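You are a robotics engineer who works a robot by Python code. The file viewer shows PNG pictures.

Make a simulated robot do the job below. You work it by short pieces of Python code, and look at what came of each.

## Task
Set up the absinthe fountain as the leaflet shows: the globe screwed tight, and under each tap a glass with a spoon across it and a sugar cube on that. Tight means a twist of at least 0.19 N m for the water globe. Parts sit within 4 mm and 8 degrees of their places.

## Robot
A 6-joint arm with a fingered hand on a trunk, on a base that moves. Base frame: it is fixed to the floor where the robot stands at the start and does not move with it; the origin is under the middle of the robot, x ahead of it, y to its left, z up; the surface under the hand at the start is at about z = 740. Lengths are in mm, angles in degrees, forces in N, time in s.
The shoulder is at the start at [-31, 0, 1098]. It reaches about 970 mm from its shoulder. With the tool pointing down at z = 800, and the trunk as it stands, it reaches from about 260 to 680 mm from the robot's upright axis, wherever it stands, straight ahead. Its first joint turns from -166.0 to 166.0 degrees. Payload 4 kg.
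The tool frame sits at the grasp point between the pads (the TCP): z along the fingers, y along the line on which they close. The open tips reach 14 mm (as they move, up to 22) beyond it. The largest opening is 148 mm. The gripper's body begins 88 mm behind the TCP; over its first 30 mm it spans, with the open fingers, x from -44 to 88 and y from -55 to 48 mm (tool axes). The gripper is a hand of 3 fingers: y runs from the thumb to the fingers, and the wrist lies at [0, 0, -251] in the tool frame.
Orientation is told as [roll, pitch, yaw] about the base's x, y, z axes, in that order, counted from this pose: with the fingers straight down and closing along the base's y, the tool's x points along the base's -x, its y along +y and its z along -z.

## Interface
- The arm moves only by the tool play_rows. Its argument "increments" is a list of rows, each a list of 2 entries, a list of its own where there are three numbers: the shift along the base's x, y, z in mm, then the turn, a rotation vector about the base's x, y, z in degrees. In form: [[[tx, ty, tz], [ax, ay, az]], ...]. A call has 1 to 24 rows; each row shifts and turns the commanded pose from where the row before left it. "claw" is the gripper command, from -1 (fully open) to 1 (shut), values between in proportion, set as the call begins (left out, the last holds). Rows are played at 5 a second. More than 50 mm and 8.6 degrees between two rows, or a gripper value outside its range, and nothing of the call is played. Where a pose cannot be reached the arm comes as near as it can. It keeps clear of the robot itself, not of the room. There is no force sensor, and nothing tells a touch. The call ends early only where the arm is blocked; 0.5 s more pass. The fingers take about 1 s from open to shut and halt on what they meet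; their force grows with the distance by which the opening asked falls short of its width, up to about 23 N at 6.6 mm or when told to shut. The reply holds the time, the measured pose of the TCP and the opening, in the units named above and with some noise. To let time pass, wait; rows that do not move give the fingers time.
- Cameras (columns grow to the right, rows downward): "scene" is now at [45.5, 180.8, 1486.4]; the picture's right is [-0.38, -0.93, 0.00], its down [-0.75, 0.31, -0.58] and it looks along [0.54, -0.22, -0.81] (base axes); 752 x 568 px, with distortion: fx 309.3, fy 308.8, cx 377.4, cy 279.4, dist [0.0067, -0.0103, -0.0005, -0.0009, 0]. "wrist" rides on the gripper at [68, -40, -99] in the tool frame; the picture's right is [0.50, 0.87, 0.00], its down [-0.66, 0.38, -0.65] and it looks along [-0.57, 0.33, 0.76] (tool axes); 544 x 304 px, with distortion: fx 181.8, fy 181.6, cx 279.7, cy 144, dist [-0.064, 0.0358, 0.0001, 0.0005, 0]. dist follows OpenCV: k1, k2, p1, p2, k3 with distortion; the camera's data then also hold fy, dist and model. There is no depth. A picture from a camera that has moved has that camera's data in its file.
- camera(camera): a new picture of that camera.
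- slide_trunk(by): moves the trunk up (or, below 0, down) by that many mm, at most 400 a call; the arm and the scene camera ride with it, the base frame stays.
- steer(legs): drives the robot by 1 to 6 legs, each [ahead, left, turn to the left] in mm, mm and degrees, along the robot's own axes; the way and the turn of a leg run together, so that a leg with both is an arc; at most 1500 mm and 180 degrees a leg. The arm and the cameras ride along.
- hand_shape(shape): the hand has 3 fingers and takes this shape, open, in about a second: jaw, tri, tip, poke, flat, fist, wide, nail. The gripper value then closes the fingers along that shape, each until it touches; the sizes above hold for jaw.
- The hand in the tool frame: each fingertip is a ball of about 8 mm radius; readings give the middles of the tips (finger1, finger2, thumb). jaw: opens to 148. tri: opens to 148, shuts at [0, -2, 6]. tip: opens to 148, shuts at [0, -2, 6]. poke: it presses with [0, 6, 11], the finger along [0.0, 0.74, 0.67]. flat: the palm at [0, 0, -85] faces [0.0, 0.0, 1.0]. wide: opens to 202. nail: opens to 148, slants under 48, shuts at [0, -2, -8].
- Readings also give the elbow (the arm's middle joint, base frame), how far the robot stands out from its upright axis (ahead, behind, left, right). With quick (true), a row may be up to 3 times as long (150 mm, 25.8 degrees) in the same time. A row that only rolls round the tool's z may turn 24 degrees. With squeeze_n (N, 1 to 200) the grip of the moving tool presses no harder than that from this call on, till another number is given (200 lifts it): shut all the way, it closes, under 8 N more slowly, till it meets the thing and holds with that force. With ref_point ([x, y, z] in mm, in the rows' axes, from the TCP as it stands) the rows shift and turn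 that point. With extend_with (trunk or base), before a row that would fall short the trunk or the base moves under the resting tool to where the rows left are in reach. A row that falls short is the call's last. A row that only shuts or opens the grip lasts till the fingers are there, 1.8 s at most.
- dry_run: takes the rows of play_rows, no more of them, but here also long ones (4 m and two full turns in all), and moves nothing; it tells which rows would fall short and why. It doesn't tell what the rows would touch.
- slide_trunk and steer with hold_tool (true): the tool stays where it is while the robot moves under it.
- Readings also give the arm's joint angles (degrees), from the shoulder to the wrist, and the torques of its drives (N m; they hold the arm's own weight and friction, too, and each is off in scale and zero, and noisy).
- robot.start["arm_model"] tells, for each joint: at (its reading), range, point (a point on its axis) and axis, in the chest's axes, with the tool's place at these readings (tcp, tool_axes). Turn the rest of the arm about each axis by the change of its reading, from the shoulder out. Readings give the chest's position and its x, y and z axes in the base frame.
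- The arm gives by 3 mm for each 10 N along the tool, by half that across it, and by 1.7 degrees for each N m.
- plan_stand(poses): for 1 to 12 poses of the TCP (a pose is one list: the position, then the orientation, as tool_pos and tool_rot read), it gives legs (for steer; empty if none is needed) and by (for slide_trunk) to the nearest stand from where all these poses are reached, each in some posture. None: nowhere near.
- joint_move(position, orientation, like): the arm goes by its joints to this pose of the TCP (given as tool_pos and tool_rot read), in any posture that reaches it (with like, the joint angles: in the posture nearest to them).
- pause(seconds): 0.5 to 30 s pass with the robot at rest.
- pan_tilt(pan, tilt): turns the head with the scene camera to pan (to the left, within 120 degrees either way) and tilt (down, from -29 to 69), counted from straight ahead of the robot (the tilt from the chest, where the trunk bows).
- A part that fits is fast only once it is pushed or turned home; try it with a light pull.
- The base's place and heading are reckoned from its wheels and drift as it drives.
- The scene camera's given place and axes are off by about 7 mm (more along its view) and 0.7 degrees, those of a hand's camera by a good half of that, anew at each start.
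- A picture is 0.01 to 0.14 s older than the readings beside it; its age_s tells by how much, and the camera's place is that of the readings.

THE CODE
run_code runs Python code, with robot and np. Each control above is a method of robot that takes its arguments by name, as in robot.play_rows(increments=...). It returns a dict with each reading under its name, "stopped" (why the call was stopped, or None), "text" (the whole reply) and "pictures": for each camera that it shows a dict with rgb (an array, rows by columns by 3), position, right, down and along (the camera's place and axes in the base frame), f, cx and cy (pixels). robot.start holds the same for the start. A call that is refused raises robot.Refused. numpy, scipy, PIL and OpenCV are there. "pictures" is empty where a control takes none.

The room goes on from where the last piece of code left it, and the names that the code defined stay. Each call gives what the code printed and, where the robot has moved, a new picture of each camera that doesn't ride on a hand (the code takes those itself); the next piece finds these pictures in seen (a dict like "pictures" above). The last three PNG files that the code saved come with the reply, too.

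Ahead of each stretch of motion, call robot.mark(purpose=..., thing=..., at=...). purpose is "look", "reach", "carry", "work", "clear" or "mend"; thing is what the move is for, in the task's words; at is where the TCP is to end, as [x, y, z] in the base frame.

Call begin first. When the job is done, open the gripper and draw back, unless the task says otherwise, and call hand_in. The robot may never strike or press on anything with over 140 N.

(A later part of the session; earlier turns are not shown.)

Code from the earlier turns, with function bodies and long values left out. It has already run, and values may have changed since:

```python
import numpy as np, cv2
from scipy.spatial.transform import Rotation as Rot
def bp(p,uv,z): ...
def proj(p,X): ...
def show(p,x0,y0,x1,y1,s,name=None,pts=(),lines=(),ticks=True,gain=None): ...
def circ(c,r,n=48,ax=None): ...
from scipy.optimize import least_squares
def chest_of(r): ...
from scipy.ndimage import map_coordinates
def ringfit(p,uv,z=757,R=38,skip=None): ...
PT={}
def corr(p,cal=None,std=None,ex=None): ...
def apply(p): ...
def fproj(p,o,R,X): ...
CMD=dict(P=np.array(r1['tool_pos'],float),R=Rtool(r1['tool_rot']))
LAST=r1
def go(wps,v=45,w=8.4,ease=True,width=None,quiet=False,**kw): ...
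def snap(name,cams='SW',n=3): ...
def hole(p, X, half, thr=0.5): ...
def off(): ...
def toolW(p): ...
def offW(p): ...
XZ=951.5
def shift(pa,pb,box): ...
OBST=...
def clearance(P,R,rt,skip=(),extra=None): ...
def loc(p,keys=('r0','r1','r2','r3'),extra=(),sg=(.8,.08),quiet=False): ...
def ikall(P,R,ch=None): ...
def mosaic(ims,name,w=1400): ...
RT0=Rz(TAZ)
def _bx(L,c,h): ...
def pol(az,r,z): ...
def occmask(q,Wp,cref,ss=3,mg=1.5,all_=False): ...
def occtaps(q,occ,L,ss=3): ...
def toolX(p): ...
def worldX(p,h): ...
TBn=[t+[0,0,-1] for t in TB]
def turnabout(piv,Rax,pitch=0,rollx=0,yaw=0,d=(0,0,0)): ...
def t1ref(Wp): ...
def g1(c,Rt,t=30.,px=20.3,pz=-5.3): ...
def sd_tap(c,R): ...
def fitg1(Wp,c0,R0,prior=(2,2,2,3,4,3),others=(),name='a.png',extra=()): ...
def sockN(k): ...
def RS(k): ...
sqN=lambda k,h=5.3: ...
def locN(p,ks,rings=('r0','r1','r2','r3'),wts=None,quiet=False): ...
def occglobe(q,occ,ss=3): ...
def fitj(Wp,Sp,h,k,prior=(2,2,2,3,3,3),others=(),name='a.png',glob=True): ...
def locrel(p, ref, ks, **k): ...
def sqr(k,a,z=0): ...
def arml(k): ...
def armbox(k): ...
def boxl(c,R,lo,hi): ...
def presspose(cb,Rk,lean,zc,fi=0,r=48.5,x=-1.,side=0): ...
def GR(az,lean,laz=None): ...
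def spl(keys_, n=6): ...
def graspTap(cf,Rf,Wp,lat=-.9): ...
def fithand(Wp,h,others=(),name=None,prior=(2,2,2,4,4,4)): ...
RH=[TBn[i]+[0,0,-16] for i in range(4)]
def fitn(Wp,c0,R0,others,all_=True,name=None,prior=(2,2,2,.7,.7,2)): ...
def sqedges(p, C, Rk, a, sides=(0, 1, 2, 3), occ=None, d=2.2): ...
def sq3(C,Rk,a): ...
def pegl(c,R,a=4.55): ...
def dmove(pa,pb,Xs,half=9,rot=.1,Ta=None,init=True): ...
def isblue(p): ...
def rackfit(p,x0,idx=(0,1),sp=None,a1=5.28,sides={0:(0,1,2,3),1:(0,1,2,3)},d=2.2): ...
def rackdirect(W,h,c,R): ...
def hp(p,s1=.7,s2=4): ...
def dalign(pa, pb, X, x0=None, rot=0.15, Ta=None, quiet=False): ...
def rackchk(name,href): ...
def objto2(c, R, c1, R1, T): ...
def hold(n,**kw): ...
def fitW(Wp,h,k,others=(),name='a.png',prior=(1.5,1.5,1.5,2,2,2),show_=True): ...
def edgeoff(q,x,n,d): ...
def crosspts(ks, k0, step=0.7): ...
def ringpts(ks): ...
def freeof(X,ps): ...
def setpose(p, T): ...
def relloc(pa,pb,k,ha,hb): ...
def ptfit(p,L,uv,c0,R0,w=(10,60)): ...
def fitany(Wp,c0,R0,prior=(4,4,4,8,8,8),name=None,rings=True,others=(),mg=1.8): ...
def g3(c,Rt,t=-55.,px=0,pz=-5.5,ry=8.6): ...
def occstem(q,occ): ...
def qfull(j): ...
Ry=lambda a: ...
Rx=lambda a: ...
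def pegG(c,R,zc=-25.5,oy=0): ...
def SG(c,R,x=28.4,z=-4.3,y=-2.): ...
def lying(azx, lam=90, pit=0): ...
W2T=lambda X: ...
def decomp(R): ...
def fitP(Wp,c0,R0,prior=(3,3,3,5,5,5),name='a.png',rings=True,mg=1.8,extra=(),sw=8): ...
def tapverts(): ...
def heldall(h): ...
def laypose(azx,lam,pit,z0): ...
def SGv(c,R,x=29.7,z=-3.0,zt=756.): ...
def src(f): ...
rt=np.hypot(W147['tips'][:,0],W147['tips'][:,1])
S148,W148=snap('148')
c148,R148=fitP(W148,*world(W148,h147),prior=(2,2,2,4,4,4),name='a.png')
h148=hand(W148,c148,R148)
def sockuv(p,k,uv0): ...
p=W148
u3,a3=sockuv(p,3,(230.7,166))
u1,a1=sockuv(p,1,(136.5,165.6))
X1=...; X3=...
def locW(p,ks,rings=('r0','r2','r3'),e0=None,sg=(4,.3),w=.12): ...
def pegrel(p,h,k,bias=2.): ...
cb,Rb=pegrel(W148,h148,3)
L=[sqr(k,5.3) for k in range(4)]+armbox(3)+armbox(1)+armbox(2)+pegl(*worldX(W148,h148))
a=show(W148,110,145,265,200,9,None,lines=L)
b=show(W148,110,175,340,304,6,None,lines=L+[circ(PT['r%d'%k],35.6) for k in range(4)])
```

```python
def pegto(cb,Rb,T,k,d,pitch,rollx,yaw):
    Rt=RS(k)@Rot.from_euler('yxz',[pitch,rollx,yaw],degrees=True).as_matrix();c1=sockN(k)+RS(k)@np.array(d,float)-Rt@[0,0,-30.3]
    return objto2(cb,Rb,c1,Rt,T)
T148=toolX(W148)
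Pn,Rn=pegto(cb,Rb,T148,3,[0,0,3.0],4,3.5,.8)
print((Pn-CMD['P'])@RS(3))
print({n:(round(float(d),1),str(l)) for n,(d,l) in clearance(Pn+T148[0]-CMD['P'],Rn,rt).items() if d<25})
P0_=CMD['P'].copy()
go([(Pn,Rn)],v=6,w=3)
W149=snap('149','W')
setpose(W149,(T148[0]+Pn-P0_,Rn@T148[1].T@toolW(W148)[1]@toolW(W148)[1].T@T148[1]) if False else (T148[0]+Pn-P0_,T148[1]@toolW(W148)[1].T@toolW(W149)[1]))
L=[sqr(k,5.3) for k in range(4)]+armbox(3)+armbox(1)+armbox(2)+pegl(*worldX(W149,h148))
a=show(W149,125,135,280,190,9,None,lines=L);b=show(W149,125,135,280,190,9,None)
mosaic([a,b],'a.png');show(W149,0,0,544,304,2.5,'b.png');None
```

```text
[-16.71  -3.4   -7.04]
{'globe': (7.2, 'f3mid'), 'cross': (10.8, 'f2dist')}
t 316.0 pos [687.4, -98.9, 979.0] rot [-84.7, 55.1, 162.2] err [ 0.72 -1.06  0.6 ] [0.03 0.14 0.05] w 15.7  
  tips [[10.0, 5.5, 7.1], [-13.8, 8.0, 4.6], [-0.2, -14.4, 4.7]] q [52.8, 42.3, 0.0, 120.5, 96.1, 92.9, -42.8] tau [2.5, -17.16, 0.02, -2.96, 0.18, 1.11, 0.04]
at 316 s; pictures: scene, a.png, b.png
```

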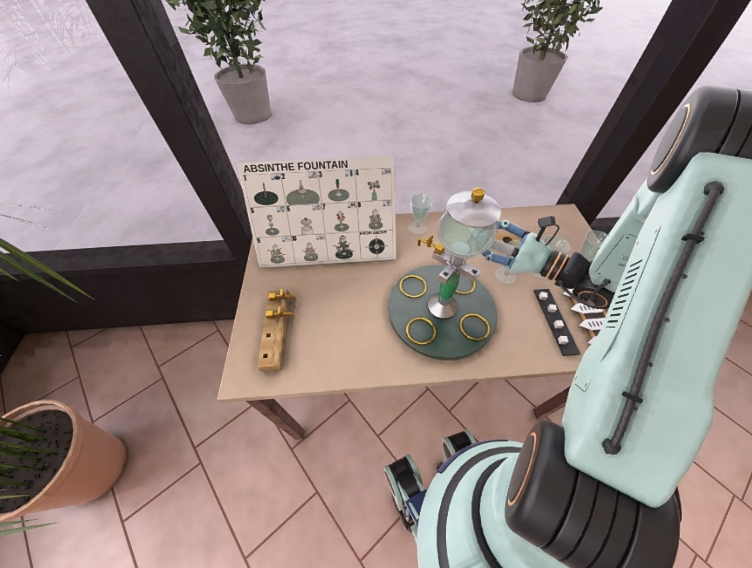

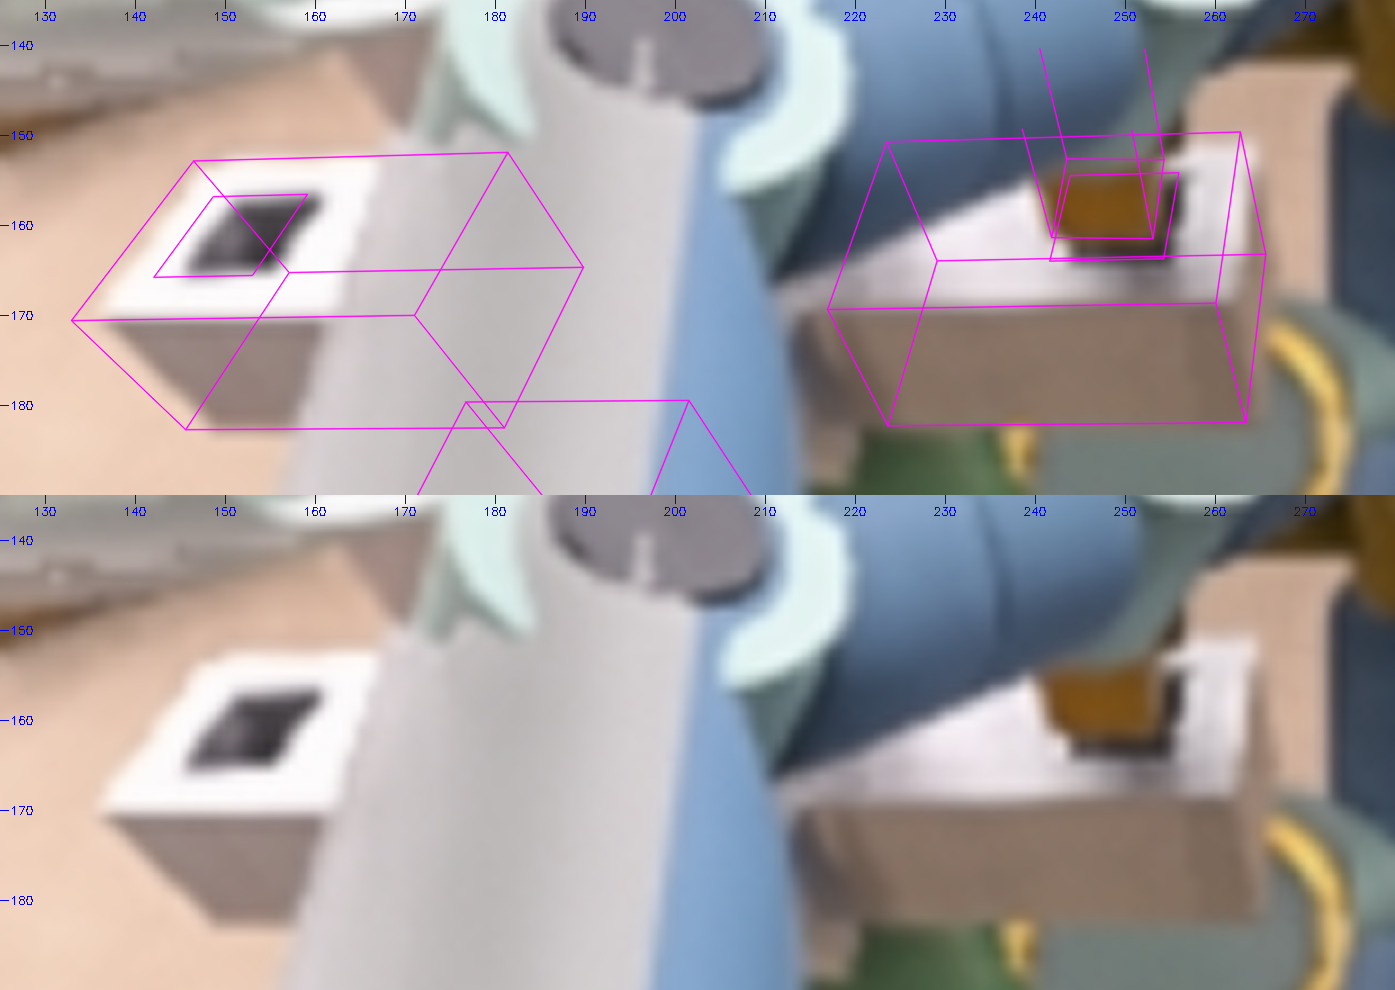

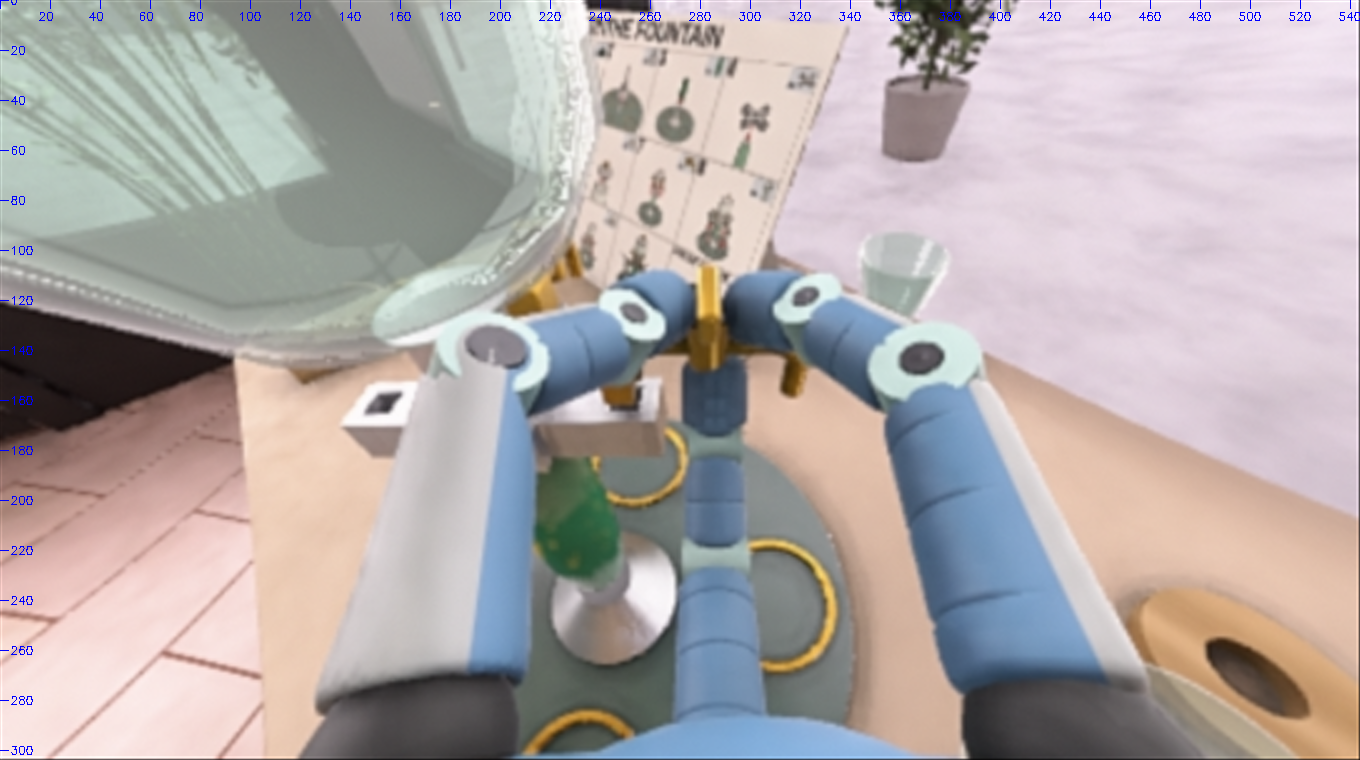

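```python
def crossP(step=.6):
    X=[]
    L3=[[x,y,0] for x in np.arange(-14,13,step) for y in np.arange(-12,9,step)]+[[x,-10.5,z] for x in np.arange(-14,13,step) for z in np.arange(-21,0,step)]
    L1=[[x,y,0] for x in np.arange(-8,14,step) for y in np.arange(-13,13,step)]+[[x,10.5,z] for x in np.arange(-8,13,step) for z in np.arange(-21,0,step)]
    return L3,L1
def relS(pa,pb,k,ha,hb,rings=None):
    L3,L1=crossP();k2=(k+2)%4
    X=np.vstack([sockN(k)+np.array(L3)@RS(k).T,sockN(k2)+np.array(L1)@RS(k2).T,ringpts(rings or [k,(k+1)%4,(k+3)%4])])
    X=freeof(X,[(pa,ha),(pb,hb)])
    T=dalign(pa,pb,X,Ta=toolX(pa),rot=.3);setpose(pb,T);print(len(X),'hand off',((T[0]-CMD['P'])@RS(k)).round(2));return X
X=relS(W148,W149,3,h148,h148)
cb,Rb=pegrel(W149,h148,3)
L=[sqr(k,5.3) for k in range(4)]+armbox(3)+armbox(1)+pegl(*worldX(W149,h148))
a=show(W149,125,135,280,190,9,None,lines=L);b=show(W149,225,142,275,175,22,None,lines=[sqr(3,5.3)]);c_=show(W149,225,142,275,175,22,None)
mosaic([a,b,c_],'a.png')
print(hole(W149,sockN(1),7.8)[0]-proj(W149,sockN(1)))
```

```text
dalign rms 1.46 rot [ 0.13  0.04 -0.1 ] sd [0.13 0.14 0.09 0.03 0.02 0.05]
2565 hand off [2.59 0.74 4.87]
peg tip [-0.05 -2.97  6.22] unbiased [-0.56 -1.67  4.79] angles [4.3 3.9 0.8] los [-0.25  0.65 -0.71]
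[ 0.11 -0.01]
at 316 s; pictures: a.png
```

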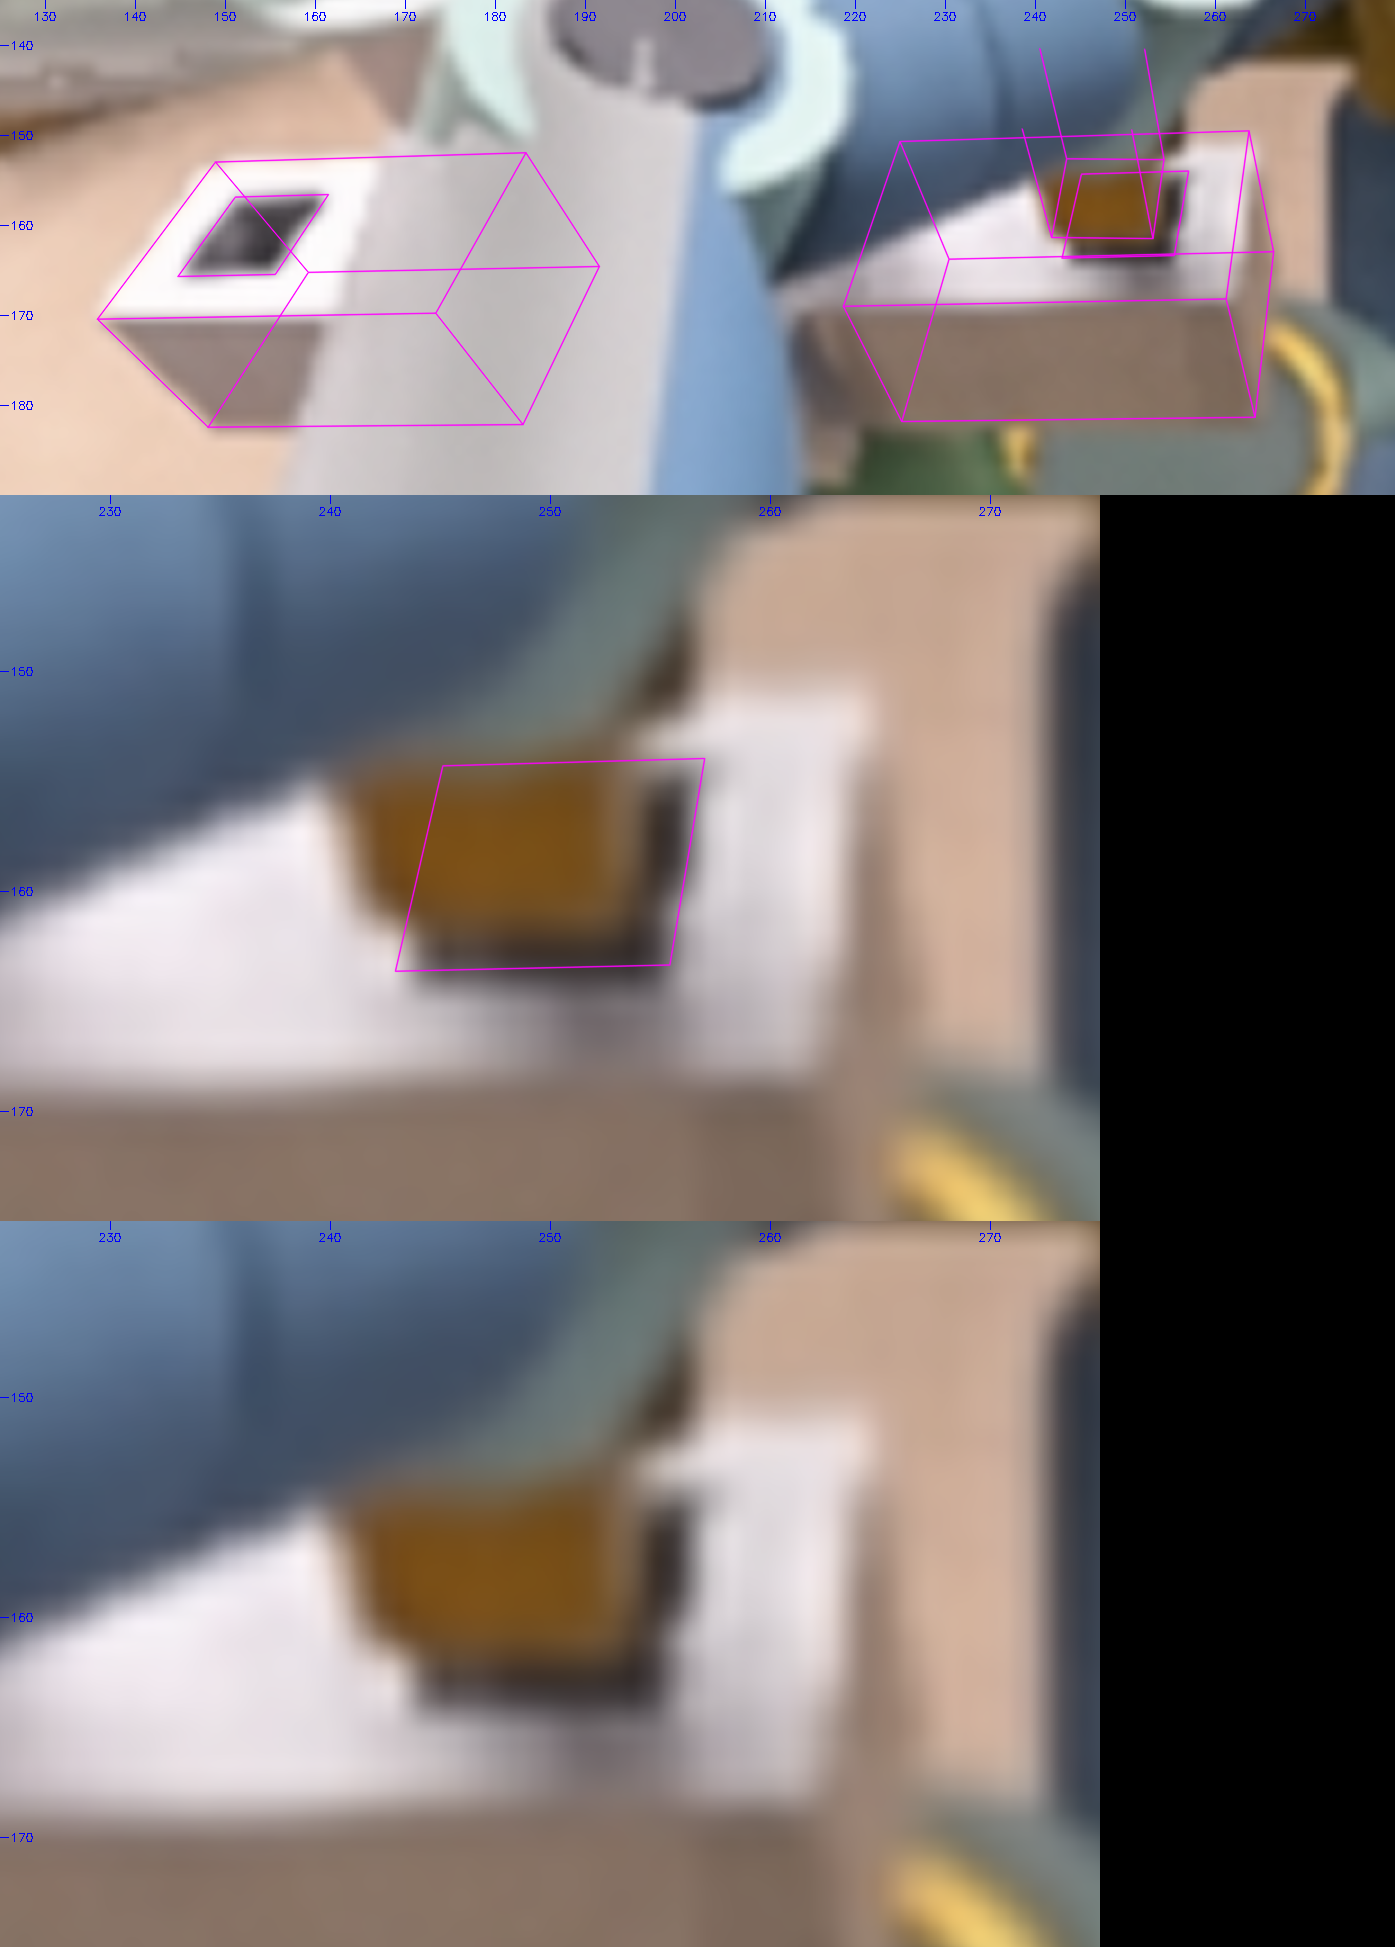

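```python
def crosssegs(k):
    k2=(k+2)%4;S_=[]
    def add(kk,a,b,nm): S_.append((sockN(kk)+RS(kk)@np.array(a,float),sockN(kk)+RS(kk)@np.array(b,float),nm))
    for kk,sg in((k,-1),(k2,1)):
        a=5.1
        add(kk,[-3.5,a,0],[3.5,a,0],'s%d y+'%kk);add(kk,[-3.5,-a,0],[3.5,-a,0],'s%d y-'%kk);add(kk,[a,-3.5,0],[a,3.5,0],'s%d x+'%kk);add(kk,[-a,-3.5,0],[-a,3.5,0],'s%d x-'%kk)
        add(kk,[-12,sg*10.6,0],[8,sg*10.6,0],'a%d near top'%kk);add(kk,[-10,sg*10.6,-18.5],[8,sg*10.6,-18.5],'a%d near bot'%kk);add(kk,[10.7,-8,0],[10.7,8,0],'a%d end top'%kk)
    return S_
def linemeas(p,segs,h,d=2.2,n=12):
    c_,R_=worldX(p,h);o=occtaps(p,occmask(p,p,c_,mg=2.5,all_=True),[(c_,R_)])
    pg_=cv2.convexHull(np.round(proj(p,np.vstack(pegl(c_,R_,6.2)+[c_+np.array([[0,-5,-32.5]])@R_.T]))*3).astype(np.int32));cv2.fillPoly(o,[pg_],1)
    g=(p['rgb'].astype(float)/255)**2.2@[.3,.5,.2];out=[]
    for A,B,nm in segs:
        X=A+np.linspace(0,1,n)[:,None]*(B-A);u=proj(p,X);t=u[-1]-u[0];t/=np.linalg.norm(t);nn=np.array([-t[1],t[0]]);s=np.linspace(-d,d,23)
        for x,uu in zip(X,u):
            Pn=uu+s[:,None]*nn;ii=np.round(Pn*3).astype(int)
            if ii.min()<0 or ii[:,0].max()>=o.shape[1] or ii[:,1].max()>=o.shape[0] or o[ii[[4,11,18],1],ii[[4,11,18],0]].any(): continue
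            v=map_coordinates(g,[Pn[:,1],Pn[:,0]],order=1);v=v**(1/2.2);a,b=v[:2].mean(),v[-2:].mean()
            if abs(a-b)<.1: continue
            al=np.clip((v-a)/(b-a),0,1);out.append((x,uu+nn*(d-np.trapezoid(al,s)),nn,nm))
    return out
def linefit(p,k,h,ref=None,sg=(4,.3),rings=None,quiet=False):
    rg=[]
    for kk in rings or ['r%d'%(k%4),'r%d'%((k+1)%4)]:
        try:
            f=ringfit(p,proj(p,PT[kk]),z=PT[kk][2],R=35.6)
            if f[2]>=14: rg.append((PT[kk],f[0],kk))
        except Exception: pass
    for it in range(3):
        M=linemeas(p,crosssegs(k),h);X=np.array([m[0] for m in M]);u=np.array([m[1] for m in M]);N=np.array([m[2] for m in M]);nm=np.array([m[3] for m in M])
        b=np.array([(ref or {}).get(x,0) for x in nm])
        def f(e):
            o,R=corr(p,ex=e);r=[(((fproj(p,o,R,X)-u)*N).sum(1)-b)/.5]
            for Xr,ur,kk in rg: r.append((fproj(p,o,R,Xr[None])[0]-ur-(ref or {}).get(kk,0))/(.2 if ref else .6))
            return np.concatenate(r+[e/np.repeat(sg,3)])
        s=least_squares(f,p['ex'],loss='soft_l1');p['ex']=s.x;apply(p)
    res=((proj(p,X)-u)*N).sum(1);out={x:res[nm==x].mean() for x in dict.fromkeys(nm)}
    for Xr,ur,kk in rg: out[kk]=proj(p,Xr)-ur
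    if not quiet: print(p['name'],'ex',s.x.round(2),'hand off',((toolX(p)[0]-CMD['P'])@RS(k)).round(2),{str(x):(np.round(v-(ref or {}).get(x,0),2).tolist(),int((nm==x).sum())) for x,v in out.items()})
    return out
ref148=linefit(W148,3,h148);pegrel(W148,h148,3)
r_=linefit(W149,3,h148);pegrel(W149,h148,3)
r_=linefit(W149,3,h148,ref=ref148);cb,Rb=pegrel(W149,h148,3)
```

```text
W148 ex [ 2.11 -4.71 -1.61  0.07  0.04 -0.58] hand off [18.7   6.19  9.8 ] {'s3 y-': (-0.52, 2), 's3 x+': (0.5, 3), 'a3 near top': (0.17, 5), 'a3 near bot': (-0.61, 2), 'a3 end top': (-0.15, 7), 's1 y+': (0.11, 12), 's1 y-': (0.02, 12), 's1 x+': (0.18, 12), 's1 x-': (0.08, 12), 'a1 near top': (-0.19, 12), 'a1 near bot': (0.01, 6), 'a1 end top': (-0.23, 11), 'r3': ([-0.02, 0.31], 0), 'r0': ([0.09, -0.04], 0)}
peg tip [16.48  1.3  10.46] unbiased [15.99  2.55  8.98] angles [3.3 1.8 1.3] los [-0.25  0.62 -0.74]
W149 ex [ 0.26 -2.93  0.28  0.09  0.11 -0.34] hand off [1.44 1.36 4.02] {'a3 near top': (-0.03, 9), 'a3 end top': (-0.01, 12), 's1 y+': (0.28, 5), 's1 y-': (0.29, 1), 's1 x+': (0.16, 12), 'a1 near top': (-0.39, 5), 'a1 end top': (-0.18, 11), 'r3': ([-0.02, 0.16], 0), 'r0': ([0.16, -0.2], 0)}
peg tip [-1.1  -2.26  5.26] unbiased [-1.59 -0.95  3.83] angles [4.1 3.7 0.5] los [-0.25  0.65 -0.72]
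W149 ex [ 0.5  -2.95  0.27  0.12  0.06 -0.36] hand off [1.59 1.42 4.09] {'a3 near top': (-0.07, 8), 'a3 end top': (0.0, 12), 's1 y+': (0.1, 5), 's1 y-': (0.2, 1), 's1 x+': (-0.03, 12), 'a1 near top': (-0.28, 5), 'a1 end top': (0.04, 11), 'r3': ([-0.05, 0.02], 0), 'r0': ([0.08, -0.03], 0)}
peg tip [-0.97 -2.19  5.35] unbiased [-1.46 -0.89  3.92] angles [4.1 3.8 0.6] los [-0.25  0.65 -0.72]
at 316 s; pictures: none, as the robot has not moved
```

```python
def stepS(k,ds,v=2.5,dR=None):
    P_=CMD['P'].copy();w=[]
    for d in ds: P_=P_+RS(k)@np.array(d,float);w.append((P_.copy(),CMD['R']))
    go(w,v=v,ease=False)
def lookS(name,prev,P0_,h,k,ref,refit=True):
    Wn=snap(name,'W');T=toolX(prev)
    setpose(Wn,(T[0]+CMD['P']-P0_,T[1]@toolW(prev)[1].T@toolW(Wn)[1]));print('expected');pegrel(Wn,h,k)
    print('tap shift px: spout',shift(prev,Wn,(308,140,324,160)).round(2),'handle',shift(prev,Wn,(277,122,290,146)).round(2))
    linefit(Wn,k,h,ref=ref);pegrel(Wn,h,k)
    a=show(Wn,225,135,285,175,11.5,None,lines=[sqr(k,5.3)]+pegl(*worldX(Wn,h)));b=show(Wn,225,135,285,175,11.5,None);c_=show(Wn,190,95,345,190,9,None)
    mosaic([a,b,c_],'a.png');return Wn
P0_=CMD['P'].copy();stepS(3,[[1.2,.7,-1.8],[0,0,-3.5]],v=1.8)
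W150=lookS('150',W149,P0_,h148,3,ref148)
```

```text
t 317.3 pos [687.9, -97.6, 974.3] rot [-84.7, 55.1, 162.2] err [-0.18  0.04  1.2 ] [0.03 0.14 0.05] w 13.8  
  tips [[10.0, 5.5, 7.1], [-13.8, 8.0, 4.6], [0.1, -14.0, 4.8]] q [52.5, 43.2, 0.0, 120.1, 96.4, 92.8, -43.3] tau [2.78, -18.25, -0.43, -2.55, 0.08, 1.17, 0.02]
expected
peg tip [ 0.24 -1.43  0.04] unbiased [-0.26 -0.12 -1.39] angles [4.1 3.8 0.5] los [-0.25  0.65 -0.72]
tap shift px: spout [0.17 0.33] handle [ 0.63 -0.27]
W150 ex [-0.17 -4.26 -1.23  0.11 -0.05 -0.45] hand off [0.49 2.88 3.02] {'a3 near top': (-0.21, 3), 'a3 end top': (0.04, 10), 's1 y+': (-0.02, 12), 's1 y-': (-0.09, 12), 's1 x+': (-0.03, 12), 's1 x-': (0.02, 12), 'a1 near top': (0.02, 12), 'a1 near bot': (0.02, 4), 'a1 end top': (0.05, 11), 'r3': ([-0.07, -0.02], 0), 'r0': ([0.1, 0.01], 0)}
peg tip [-0.88 -0.06 -1.02] unbiased [-1.38  1.25 -2.46] angles [4.1 3.8 0.7] los [-0.25  0.65 -0.72]
at 317 s; pictures: scene, a.png
```

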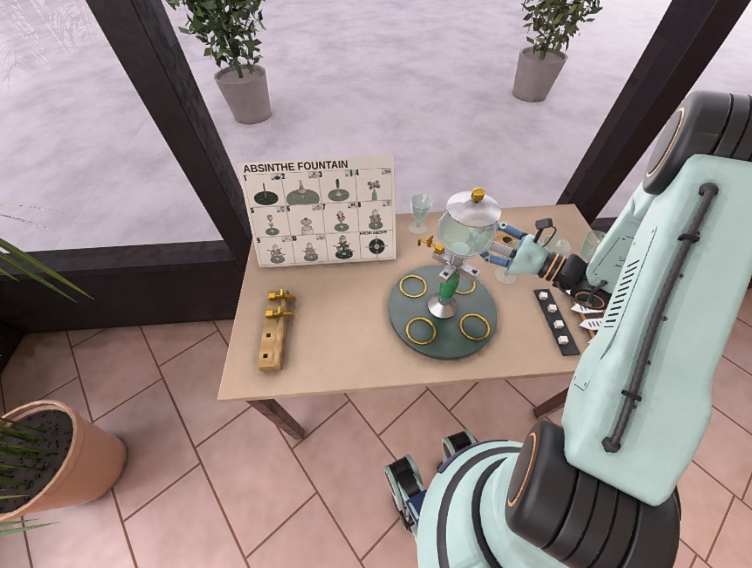

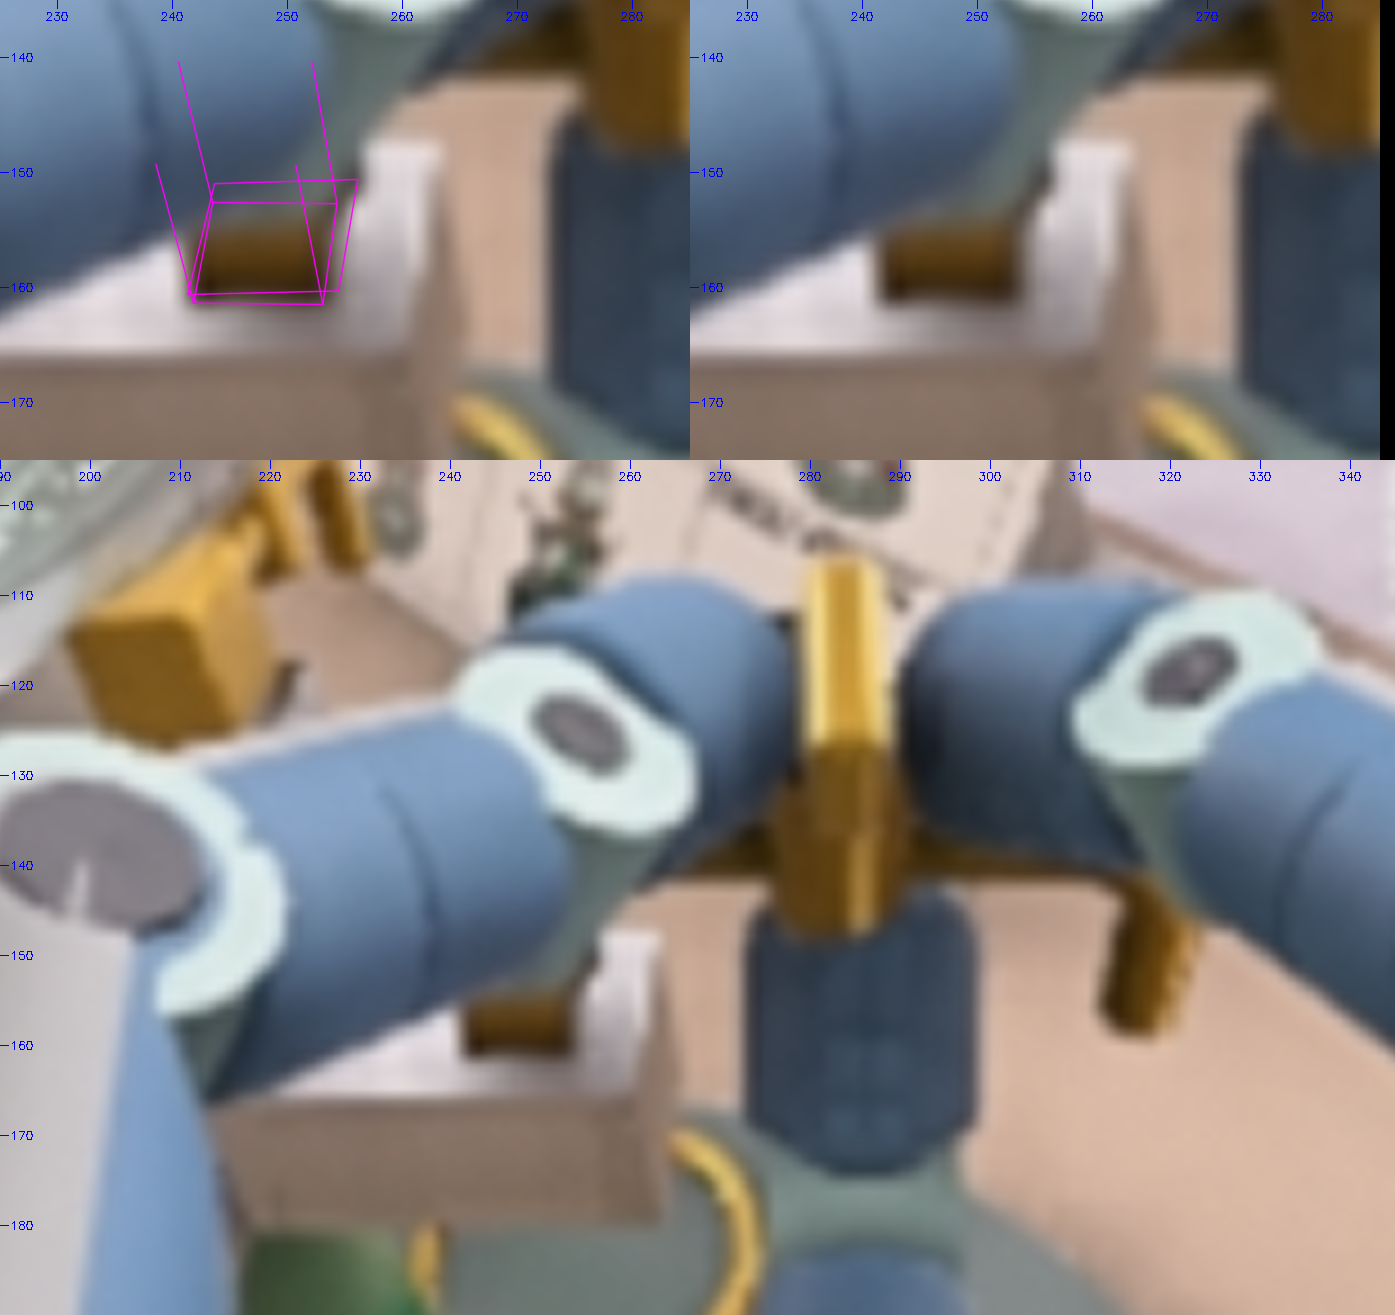

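```python
P0_=CMD['P'].copy();stepS(3,[[.5,0,-3]],v=1.5)
W151=lookS('151',W150,P0_,h148,3,ref148)
```

```text
t 318.1 pos [688.4, -99.1, 971.6] rot [-84.7, 55.1, 162.2] err [-0.18 -1.26  1.5 ] [0.03 0.14 0.05] w 13.8  
  tips [[9.0, 5.1, 6.3], [-13.8, 8.0, 4.6], [0.1, -14.0, 4.8]] q [52.6, 43.6, 0.0, 119.9, 96.3, 92.9, -43.5] tau [3.06, -17.67, -0.19, -2.9, 0.35, 1.14, 0.01]
expected
peg tip [-0.31 -0.06 -4.07] unbiased [-0.8   1.25 -5.51] angles [4.  3.7 0.7] los [-0.25  0.65 -0.72]
tap shift px: spout [-0.16  0.28] handle [-0.06 -0.01]
W151 ex [-0.4  -2.71  0.48  0.24 -0.01 -0.37] hand off [0.28 1.99 4.29] {'a3 end top': (-0.05, 8), 's1 y+': (0.23, 12), 's1 y-': (0.22, 12), 's1 x+': (-0.03, 12), 's1 x-': (0.1, 12), 'a1 near top': (-0.44, 11), 'a1 near bot': (-0.14, 3), 'a1 end top': (-0.07, 11), 'r3': ([0.01, -0.07], 0), 'r0': ([0.0, 0.09], 0)}
peg tip [-0.52 -0.83 -2.77] unbiased [-1.01  0.48 -4.21] angles [4.1 3.8 0.6] los [-0.25  0.65 -0.72]
at 318 s; pictures: scene, a.png
```

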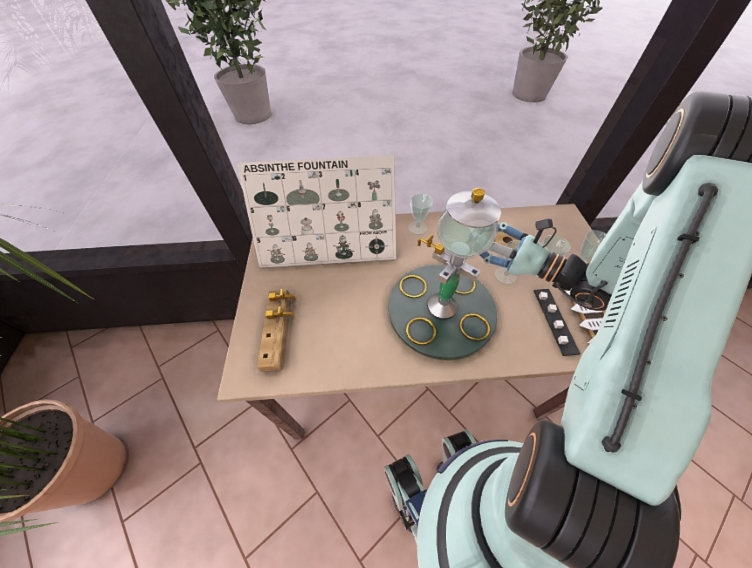

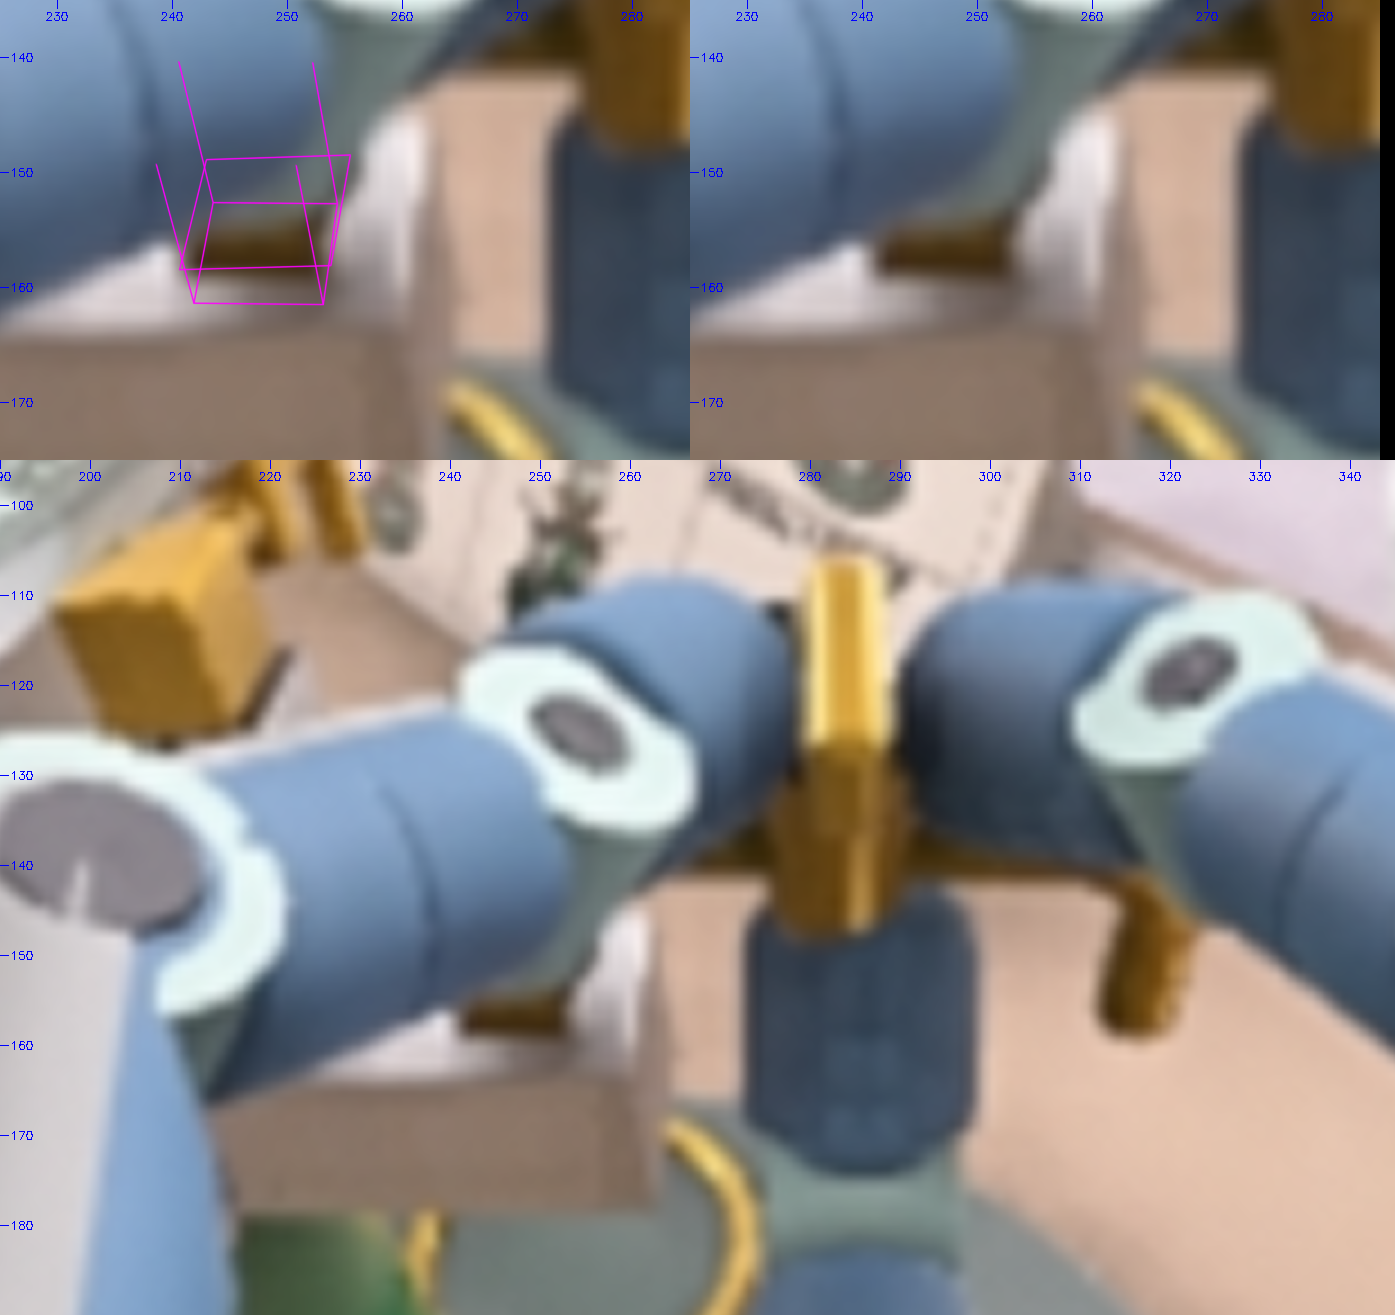

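```python
Toff=toolX(W151)[0]-CMD['P'];piv=sockN(3)+[0,0,-2]-Toff+RS(3)@[0,0,0]
P0_=CMD['P'].copy();R0_=CMD['R'].copy()
w1=turnabout(piv,RS(3),-2.0,-2.0,-.3,(0,0,-2.5));w2=turnabout(piv,RS(3),-3.2,-3.0,-.5,(0,0,-6));w3=turnabout(piv,RS(3),-3.2,-3.0,-.5,(0,0,-10.3))
for w in (w1,w2,w3): print({n:(round(float(d),1),str(l)) for n,(d,l) in clearance(w[0]+Toff,w[1],rt).items() if d<25})
robot.mark(purpose='carry',thing='tap 2',at=w3[0].round().tolist())
go([w1,w2,w3],v=2.5,w=1.5,ease=False)
W152=lookS('152',W151,P0_,h148,3,ref148)
```

```text
{'globe': (9.5, 'f3mid'), 'cross': (9.6, 'f2dist')}
{'globe': (10.1, 'f3mid'), 'cross': (9.6, 'f2dist')}
{'globe': (12.7, 'f3mid'), 'cross': (9.6, 'f2dist')}
t 319.6 pos [688.8, -97.5, 962.2] rot [-78.4, 57.7, 167.0] err [ 1.12 -1.26  0.4 ] [-0.02  0.26 -0.01] w 15.1  
  tips [[9.0, 5.1, 6.3], [-13.8, 8.0, 4.6], [0.1, -14.0, 4.8]] q [52.2, 42.5, 0.0, 121.0, 96.7, 89.5, -46.6] tau [2.44, -17.58, -0.02, -2.56, 0.06, 0.81, -0.03]
expected
peg tip [ -0.48  -0.84 -13.01] unbiased [ -0.88   0.39 -14.53] angles [0.9 0.8 0.2] los [-0.2   0.62 -0.76]
tap shift px: spout [-0.27 -0.01] handle [0.01 0.96]
W152 ex [-0.05 -1.2   0.34  0.28  0.03 -0.39] hand off [0.26 1.9  2.82] {'s1 y+': (0.0, 12), 's1 y-': (0.09, 12), 's1 x+': (-0.12, 12), 's1 x-': (0.24, 12), 'a1 near top': (-0.04, 12), 'a1 near bot': (-0.06, 10), 'a1 end top': (-0.09, 11), 'r3': ([0.03, 0.01], 0), 'r0': ([-0.05, -0.05], 0)}
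peg tip [ -0.48  -0.93 -14.5 ] unbiased [ -0.88   0.31 -16.02] angles [0.9 0.8 0.2] los [-0.2   0.62 -0.76]
at 320 s; pictures: scene, a.png
```

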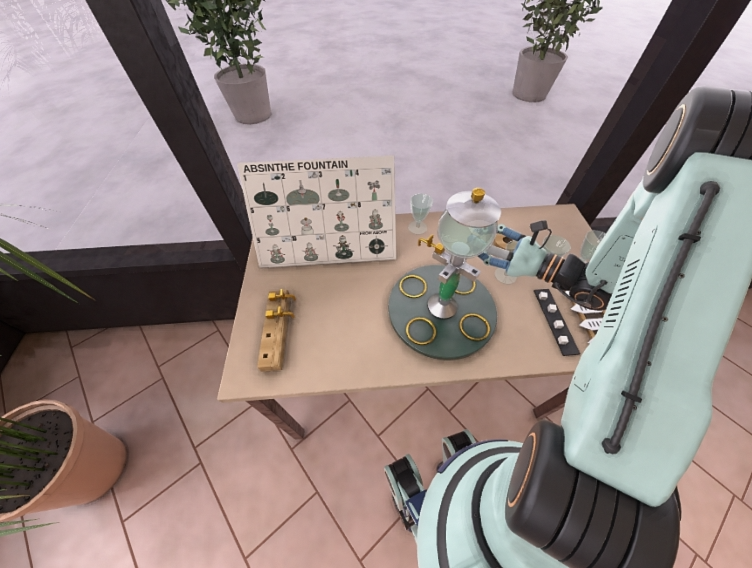

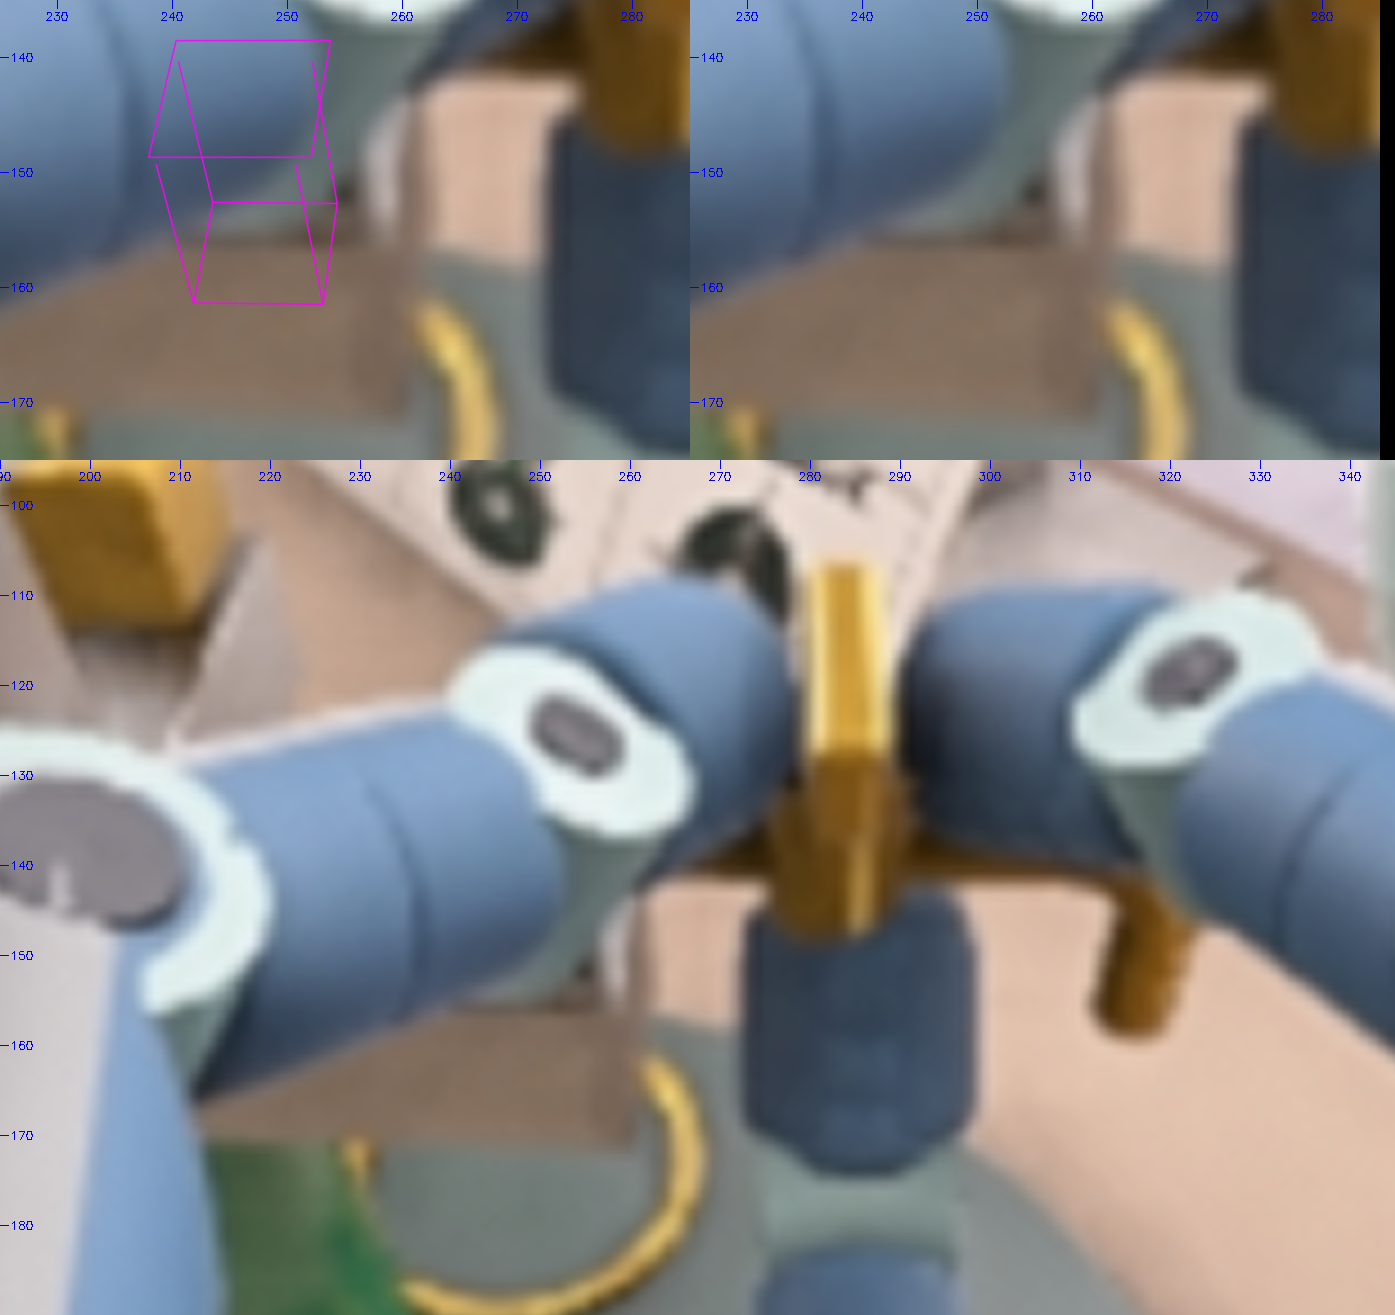

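```python
print(TBn,RT0,RH);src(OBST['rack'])
print([ (k,v.cell_contents) for k,v in zip(OBST['rack'].__code__.co_freevars,OBST['rack'].__closure__ or [])])
print([W2T(t).round(1) for t in TBn])
print(Rot.from_matrix(RT0).as_euler('yxz',degrees=True))
ch=chest_of(LAST);print(ch, LAST.keys())
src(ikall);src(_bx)
```

```text
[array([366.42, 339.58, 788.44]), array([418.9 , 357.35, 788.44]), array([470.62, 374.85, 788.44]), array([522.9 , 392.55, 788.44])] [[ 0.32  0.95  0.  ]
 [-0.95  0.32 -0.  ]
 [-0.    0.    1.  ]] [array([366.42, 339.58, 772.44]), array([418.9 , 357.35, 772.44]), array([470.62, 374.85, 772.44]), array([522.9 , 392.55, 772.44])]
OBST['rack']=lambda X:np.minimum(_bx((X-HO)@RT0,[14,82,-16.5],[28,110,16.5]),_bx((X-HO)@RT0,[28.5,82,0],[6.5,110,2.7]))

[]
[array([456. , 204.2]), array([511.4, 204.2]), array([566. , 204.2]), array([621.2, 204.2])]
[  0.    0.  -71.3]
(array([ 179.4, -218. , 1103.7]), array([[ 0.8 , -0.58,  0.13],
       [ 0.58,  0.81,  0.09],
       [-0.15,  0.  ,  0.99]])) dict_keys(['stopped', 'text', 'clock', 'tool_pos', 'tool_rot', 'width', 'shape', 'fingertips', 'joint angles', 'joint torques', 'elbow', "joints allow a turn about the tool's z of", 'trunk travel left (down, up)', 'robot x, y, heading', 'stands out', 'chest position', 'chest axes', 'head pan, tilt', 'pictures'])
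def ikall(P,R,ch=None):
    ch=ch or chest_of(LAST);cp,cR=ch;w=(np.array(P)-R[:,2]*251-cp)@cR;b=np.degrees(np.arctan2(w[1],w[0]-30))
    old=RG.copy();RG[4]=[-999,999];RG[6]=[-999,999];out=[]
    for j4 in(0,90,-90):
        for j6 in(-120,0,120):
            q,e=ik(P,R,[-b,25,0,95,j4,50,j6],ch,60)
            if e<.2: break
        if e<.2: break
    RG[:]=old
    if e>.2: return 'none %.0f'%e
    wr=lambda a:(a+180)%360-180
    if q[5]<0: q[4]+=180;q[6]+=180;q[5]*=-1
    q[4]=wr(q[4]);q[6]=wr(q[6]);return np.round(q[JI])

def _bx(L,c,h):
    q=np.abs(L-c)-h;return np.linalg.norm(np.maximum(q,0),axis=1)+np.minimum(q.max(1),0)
at 320 s; pictures: none, as the robot has not moved
```

```python
OBST['T3']=sd_tap(sockN(3)+[0,0,15.8],RS(3)@Ry(3) if False else RS(3))
c2=TBn[2]+[.9,-.7,0]
Pg,Rg=g1(c2,RT0,33.,px=19.8,pz=-4.5);print(Pg,decomp(Rg),ikall(Pg,Rg))
for r_ in [(48.5,48.5,48.5),(46,46,46),(12,12,42)]:
    print({n:(round(float(d),1),str(l)) for n,(d,l) in clearance(Pg,Rg,r_).items() if d<25})
Pa,Ra=CMD['P'].copy(),CMD['R'].copy();da=decomp(Ra);print(Pa,da)
for P_,az_,ln,la in [(pol(290,135,975),125,60,250),(pol(270,160,990),150,40,255),(pol(270,160,990),90,40,255),(pol(228,125,1000),220,22,260),(pol(228,125,1000),260,22,260),(pol(198,127,997),260,22,260),(pol(168,152,993),265,22,260),(pol(140,230,963),275,25,270)]:
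    print(P_.round(),az_,ikall(P_,GR(az_,ln,la)),{n:(round(float(d),1),str(l)) for n,(d,l) in clearance(P_,GR(az_,ln,la),30).items() if d<40})
```

```text
[480.4  347.91 786.2 ] (np.float64(288.7), np.float64(32.99999999999999), np.float64(288.7)) [ -17.   47.   96.   71.   26. -121.]
{'table': (7.0, 'f3tip'), 'tap2': (1.4, 'f3tip'), 'tap3': (-0.5, 'f2tip'), 'rack': (14.3, 'f1tip')}
{'table': (8.3, 'f3tip'), 'tap2': (-1.1, 'f3tip'), 'tap3': (0.6, 'f2tip'), 'rack': (13.5, 'f3tip')}
{'table': (10.5, 'f3tip'), 'tap2': (-5.1, 'f3tip'), 'tap3': (8.6, 'f2mid'), 'rack': (1.8, 'f1tip')}
[687.68 -96.24 961.8 ] (np.float64(125.61319491915427), np.float64(83.95457310452569), np.float64(247.14522226815416))
[ 668. -187.  975.] 125 [ 62.  30. 119.  74.  73. -27.] {}
[ 622. -220.  990.] 150 [ 63.  18. 121.  55.  63. -35.] {}
[ 622. -220.  990.] 90 [ 63.  18. 121.  55.  63.  25.] {}
[ 538. -153. 1000.] 220 [ 47.  -2. 135.  39.  49. -79.] {}
[ 538. -153. 1000.] 260 [  47.   -2.  135.   39.   49. -119.] {'globe': (31.2, 'f2prox')}
[501. -99. 997.] 260 [  37.   -8.  142.   41.   43. -112.] {'globe': (14.0, 'f2prox')}
[473. -29. 993.] 265 [  20.  -11.  144.   42.   35. -103.] {'globe': (39.7, 'f2prox')}
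[445.  88. 963.] 275 [  -1.   -1.  140.   52.   25. -105.] {}
at 320 s; pictures: none, as the robot has not moved
```

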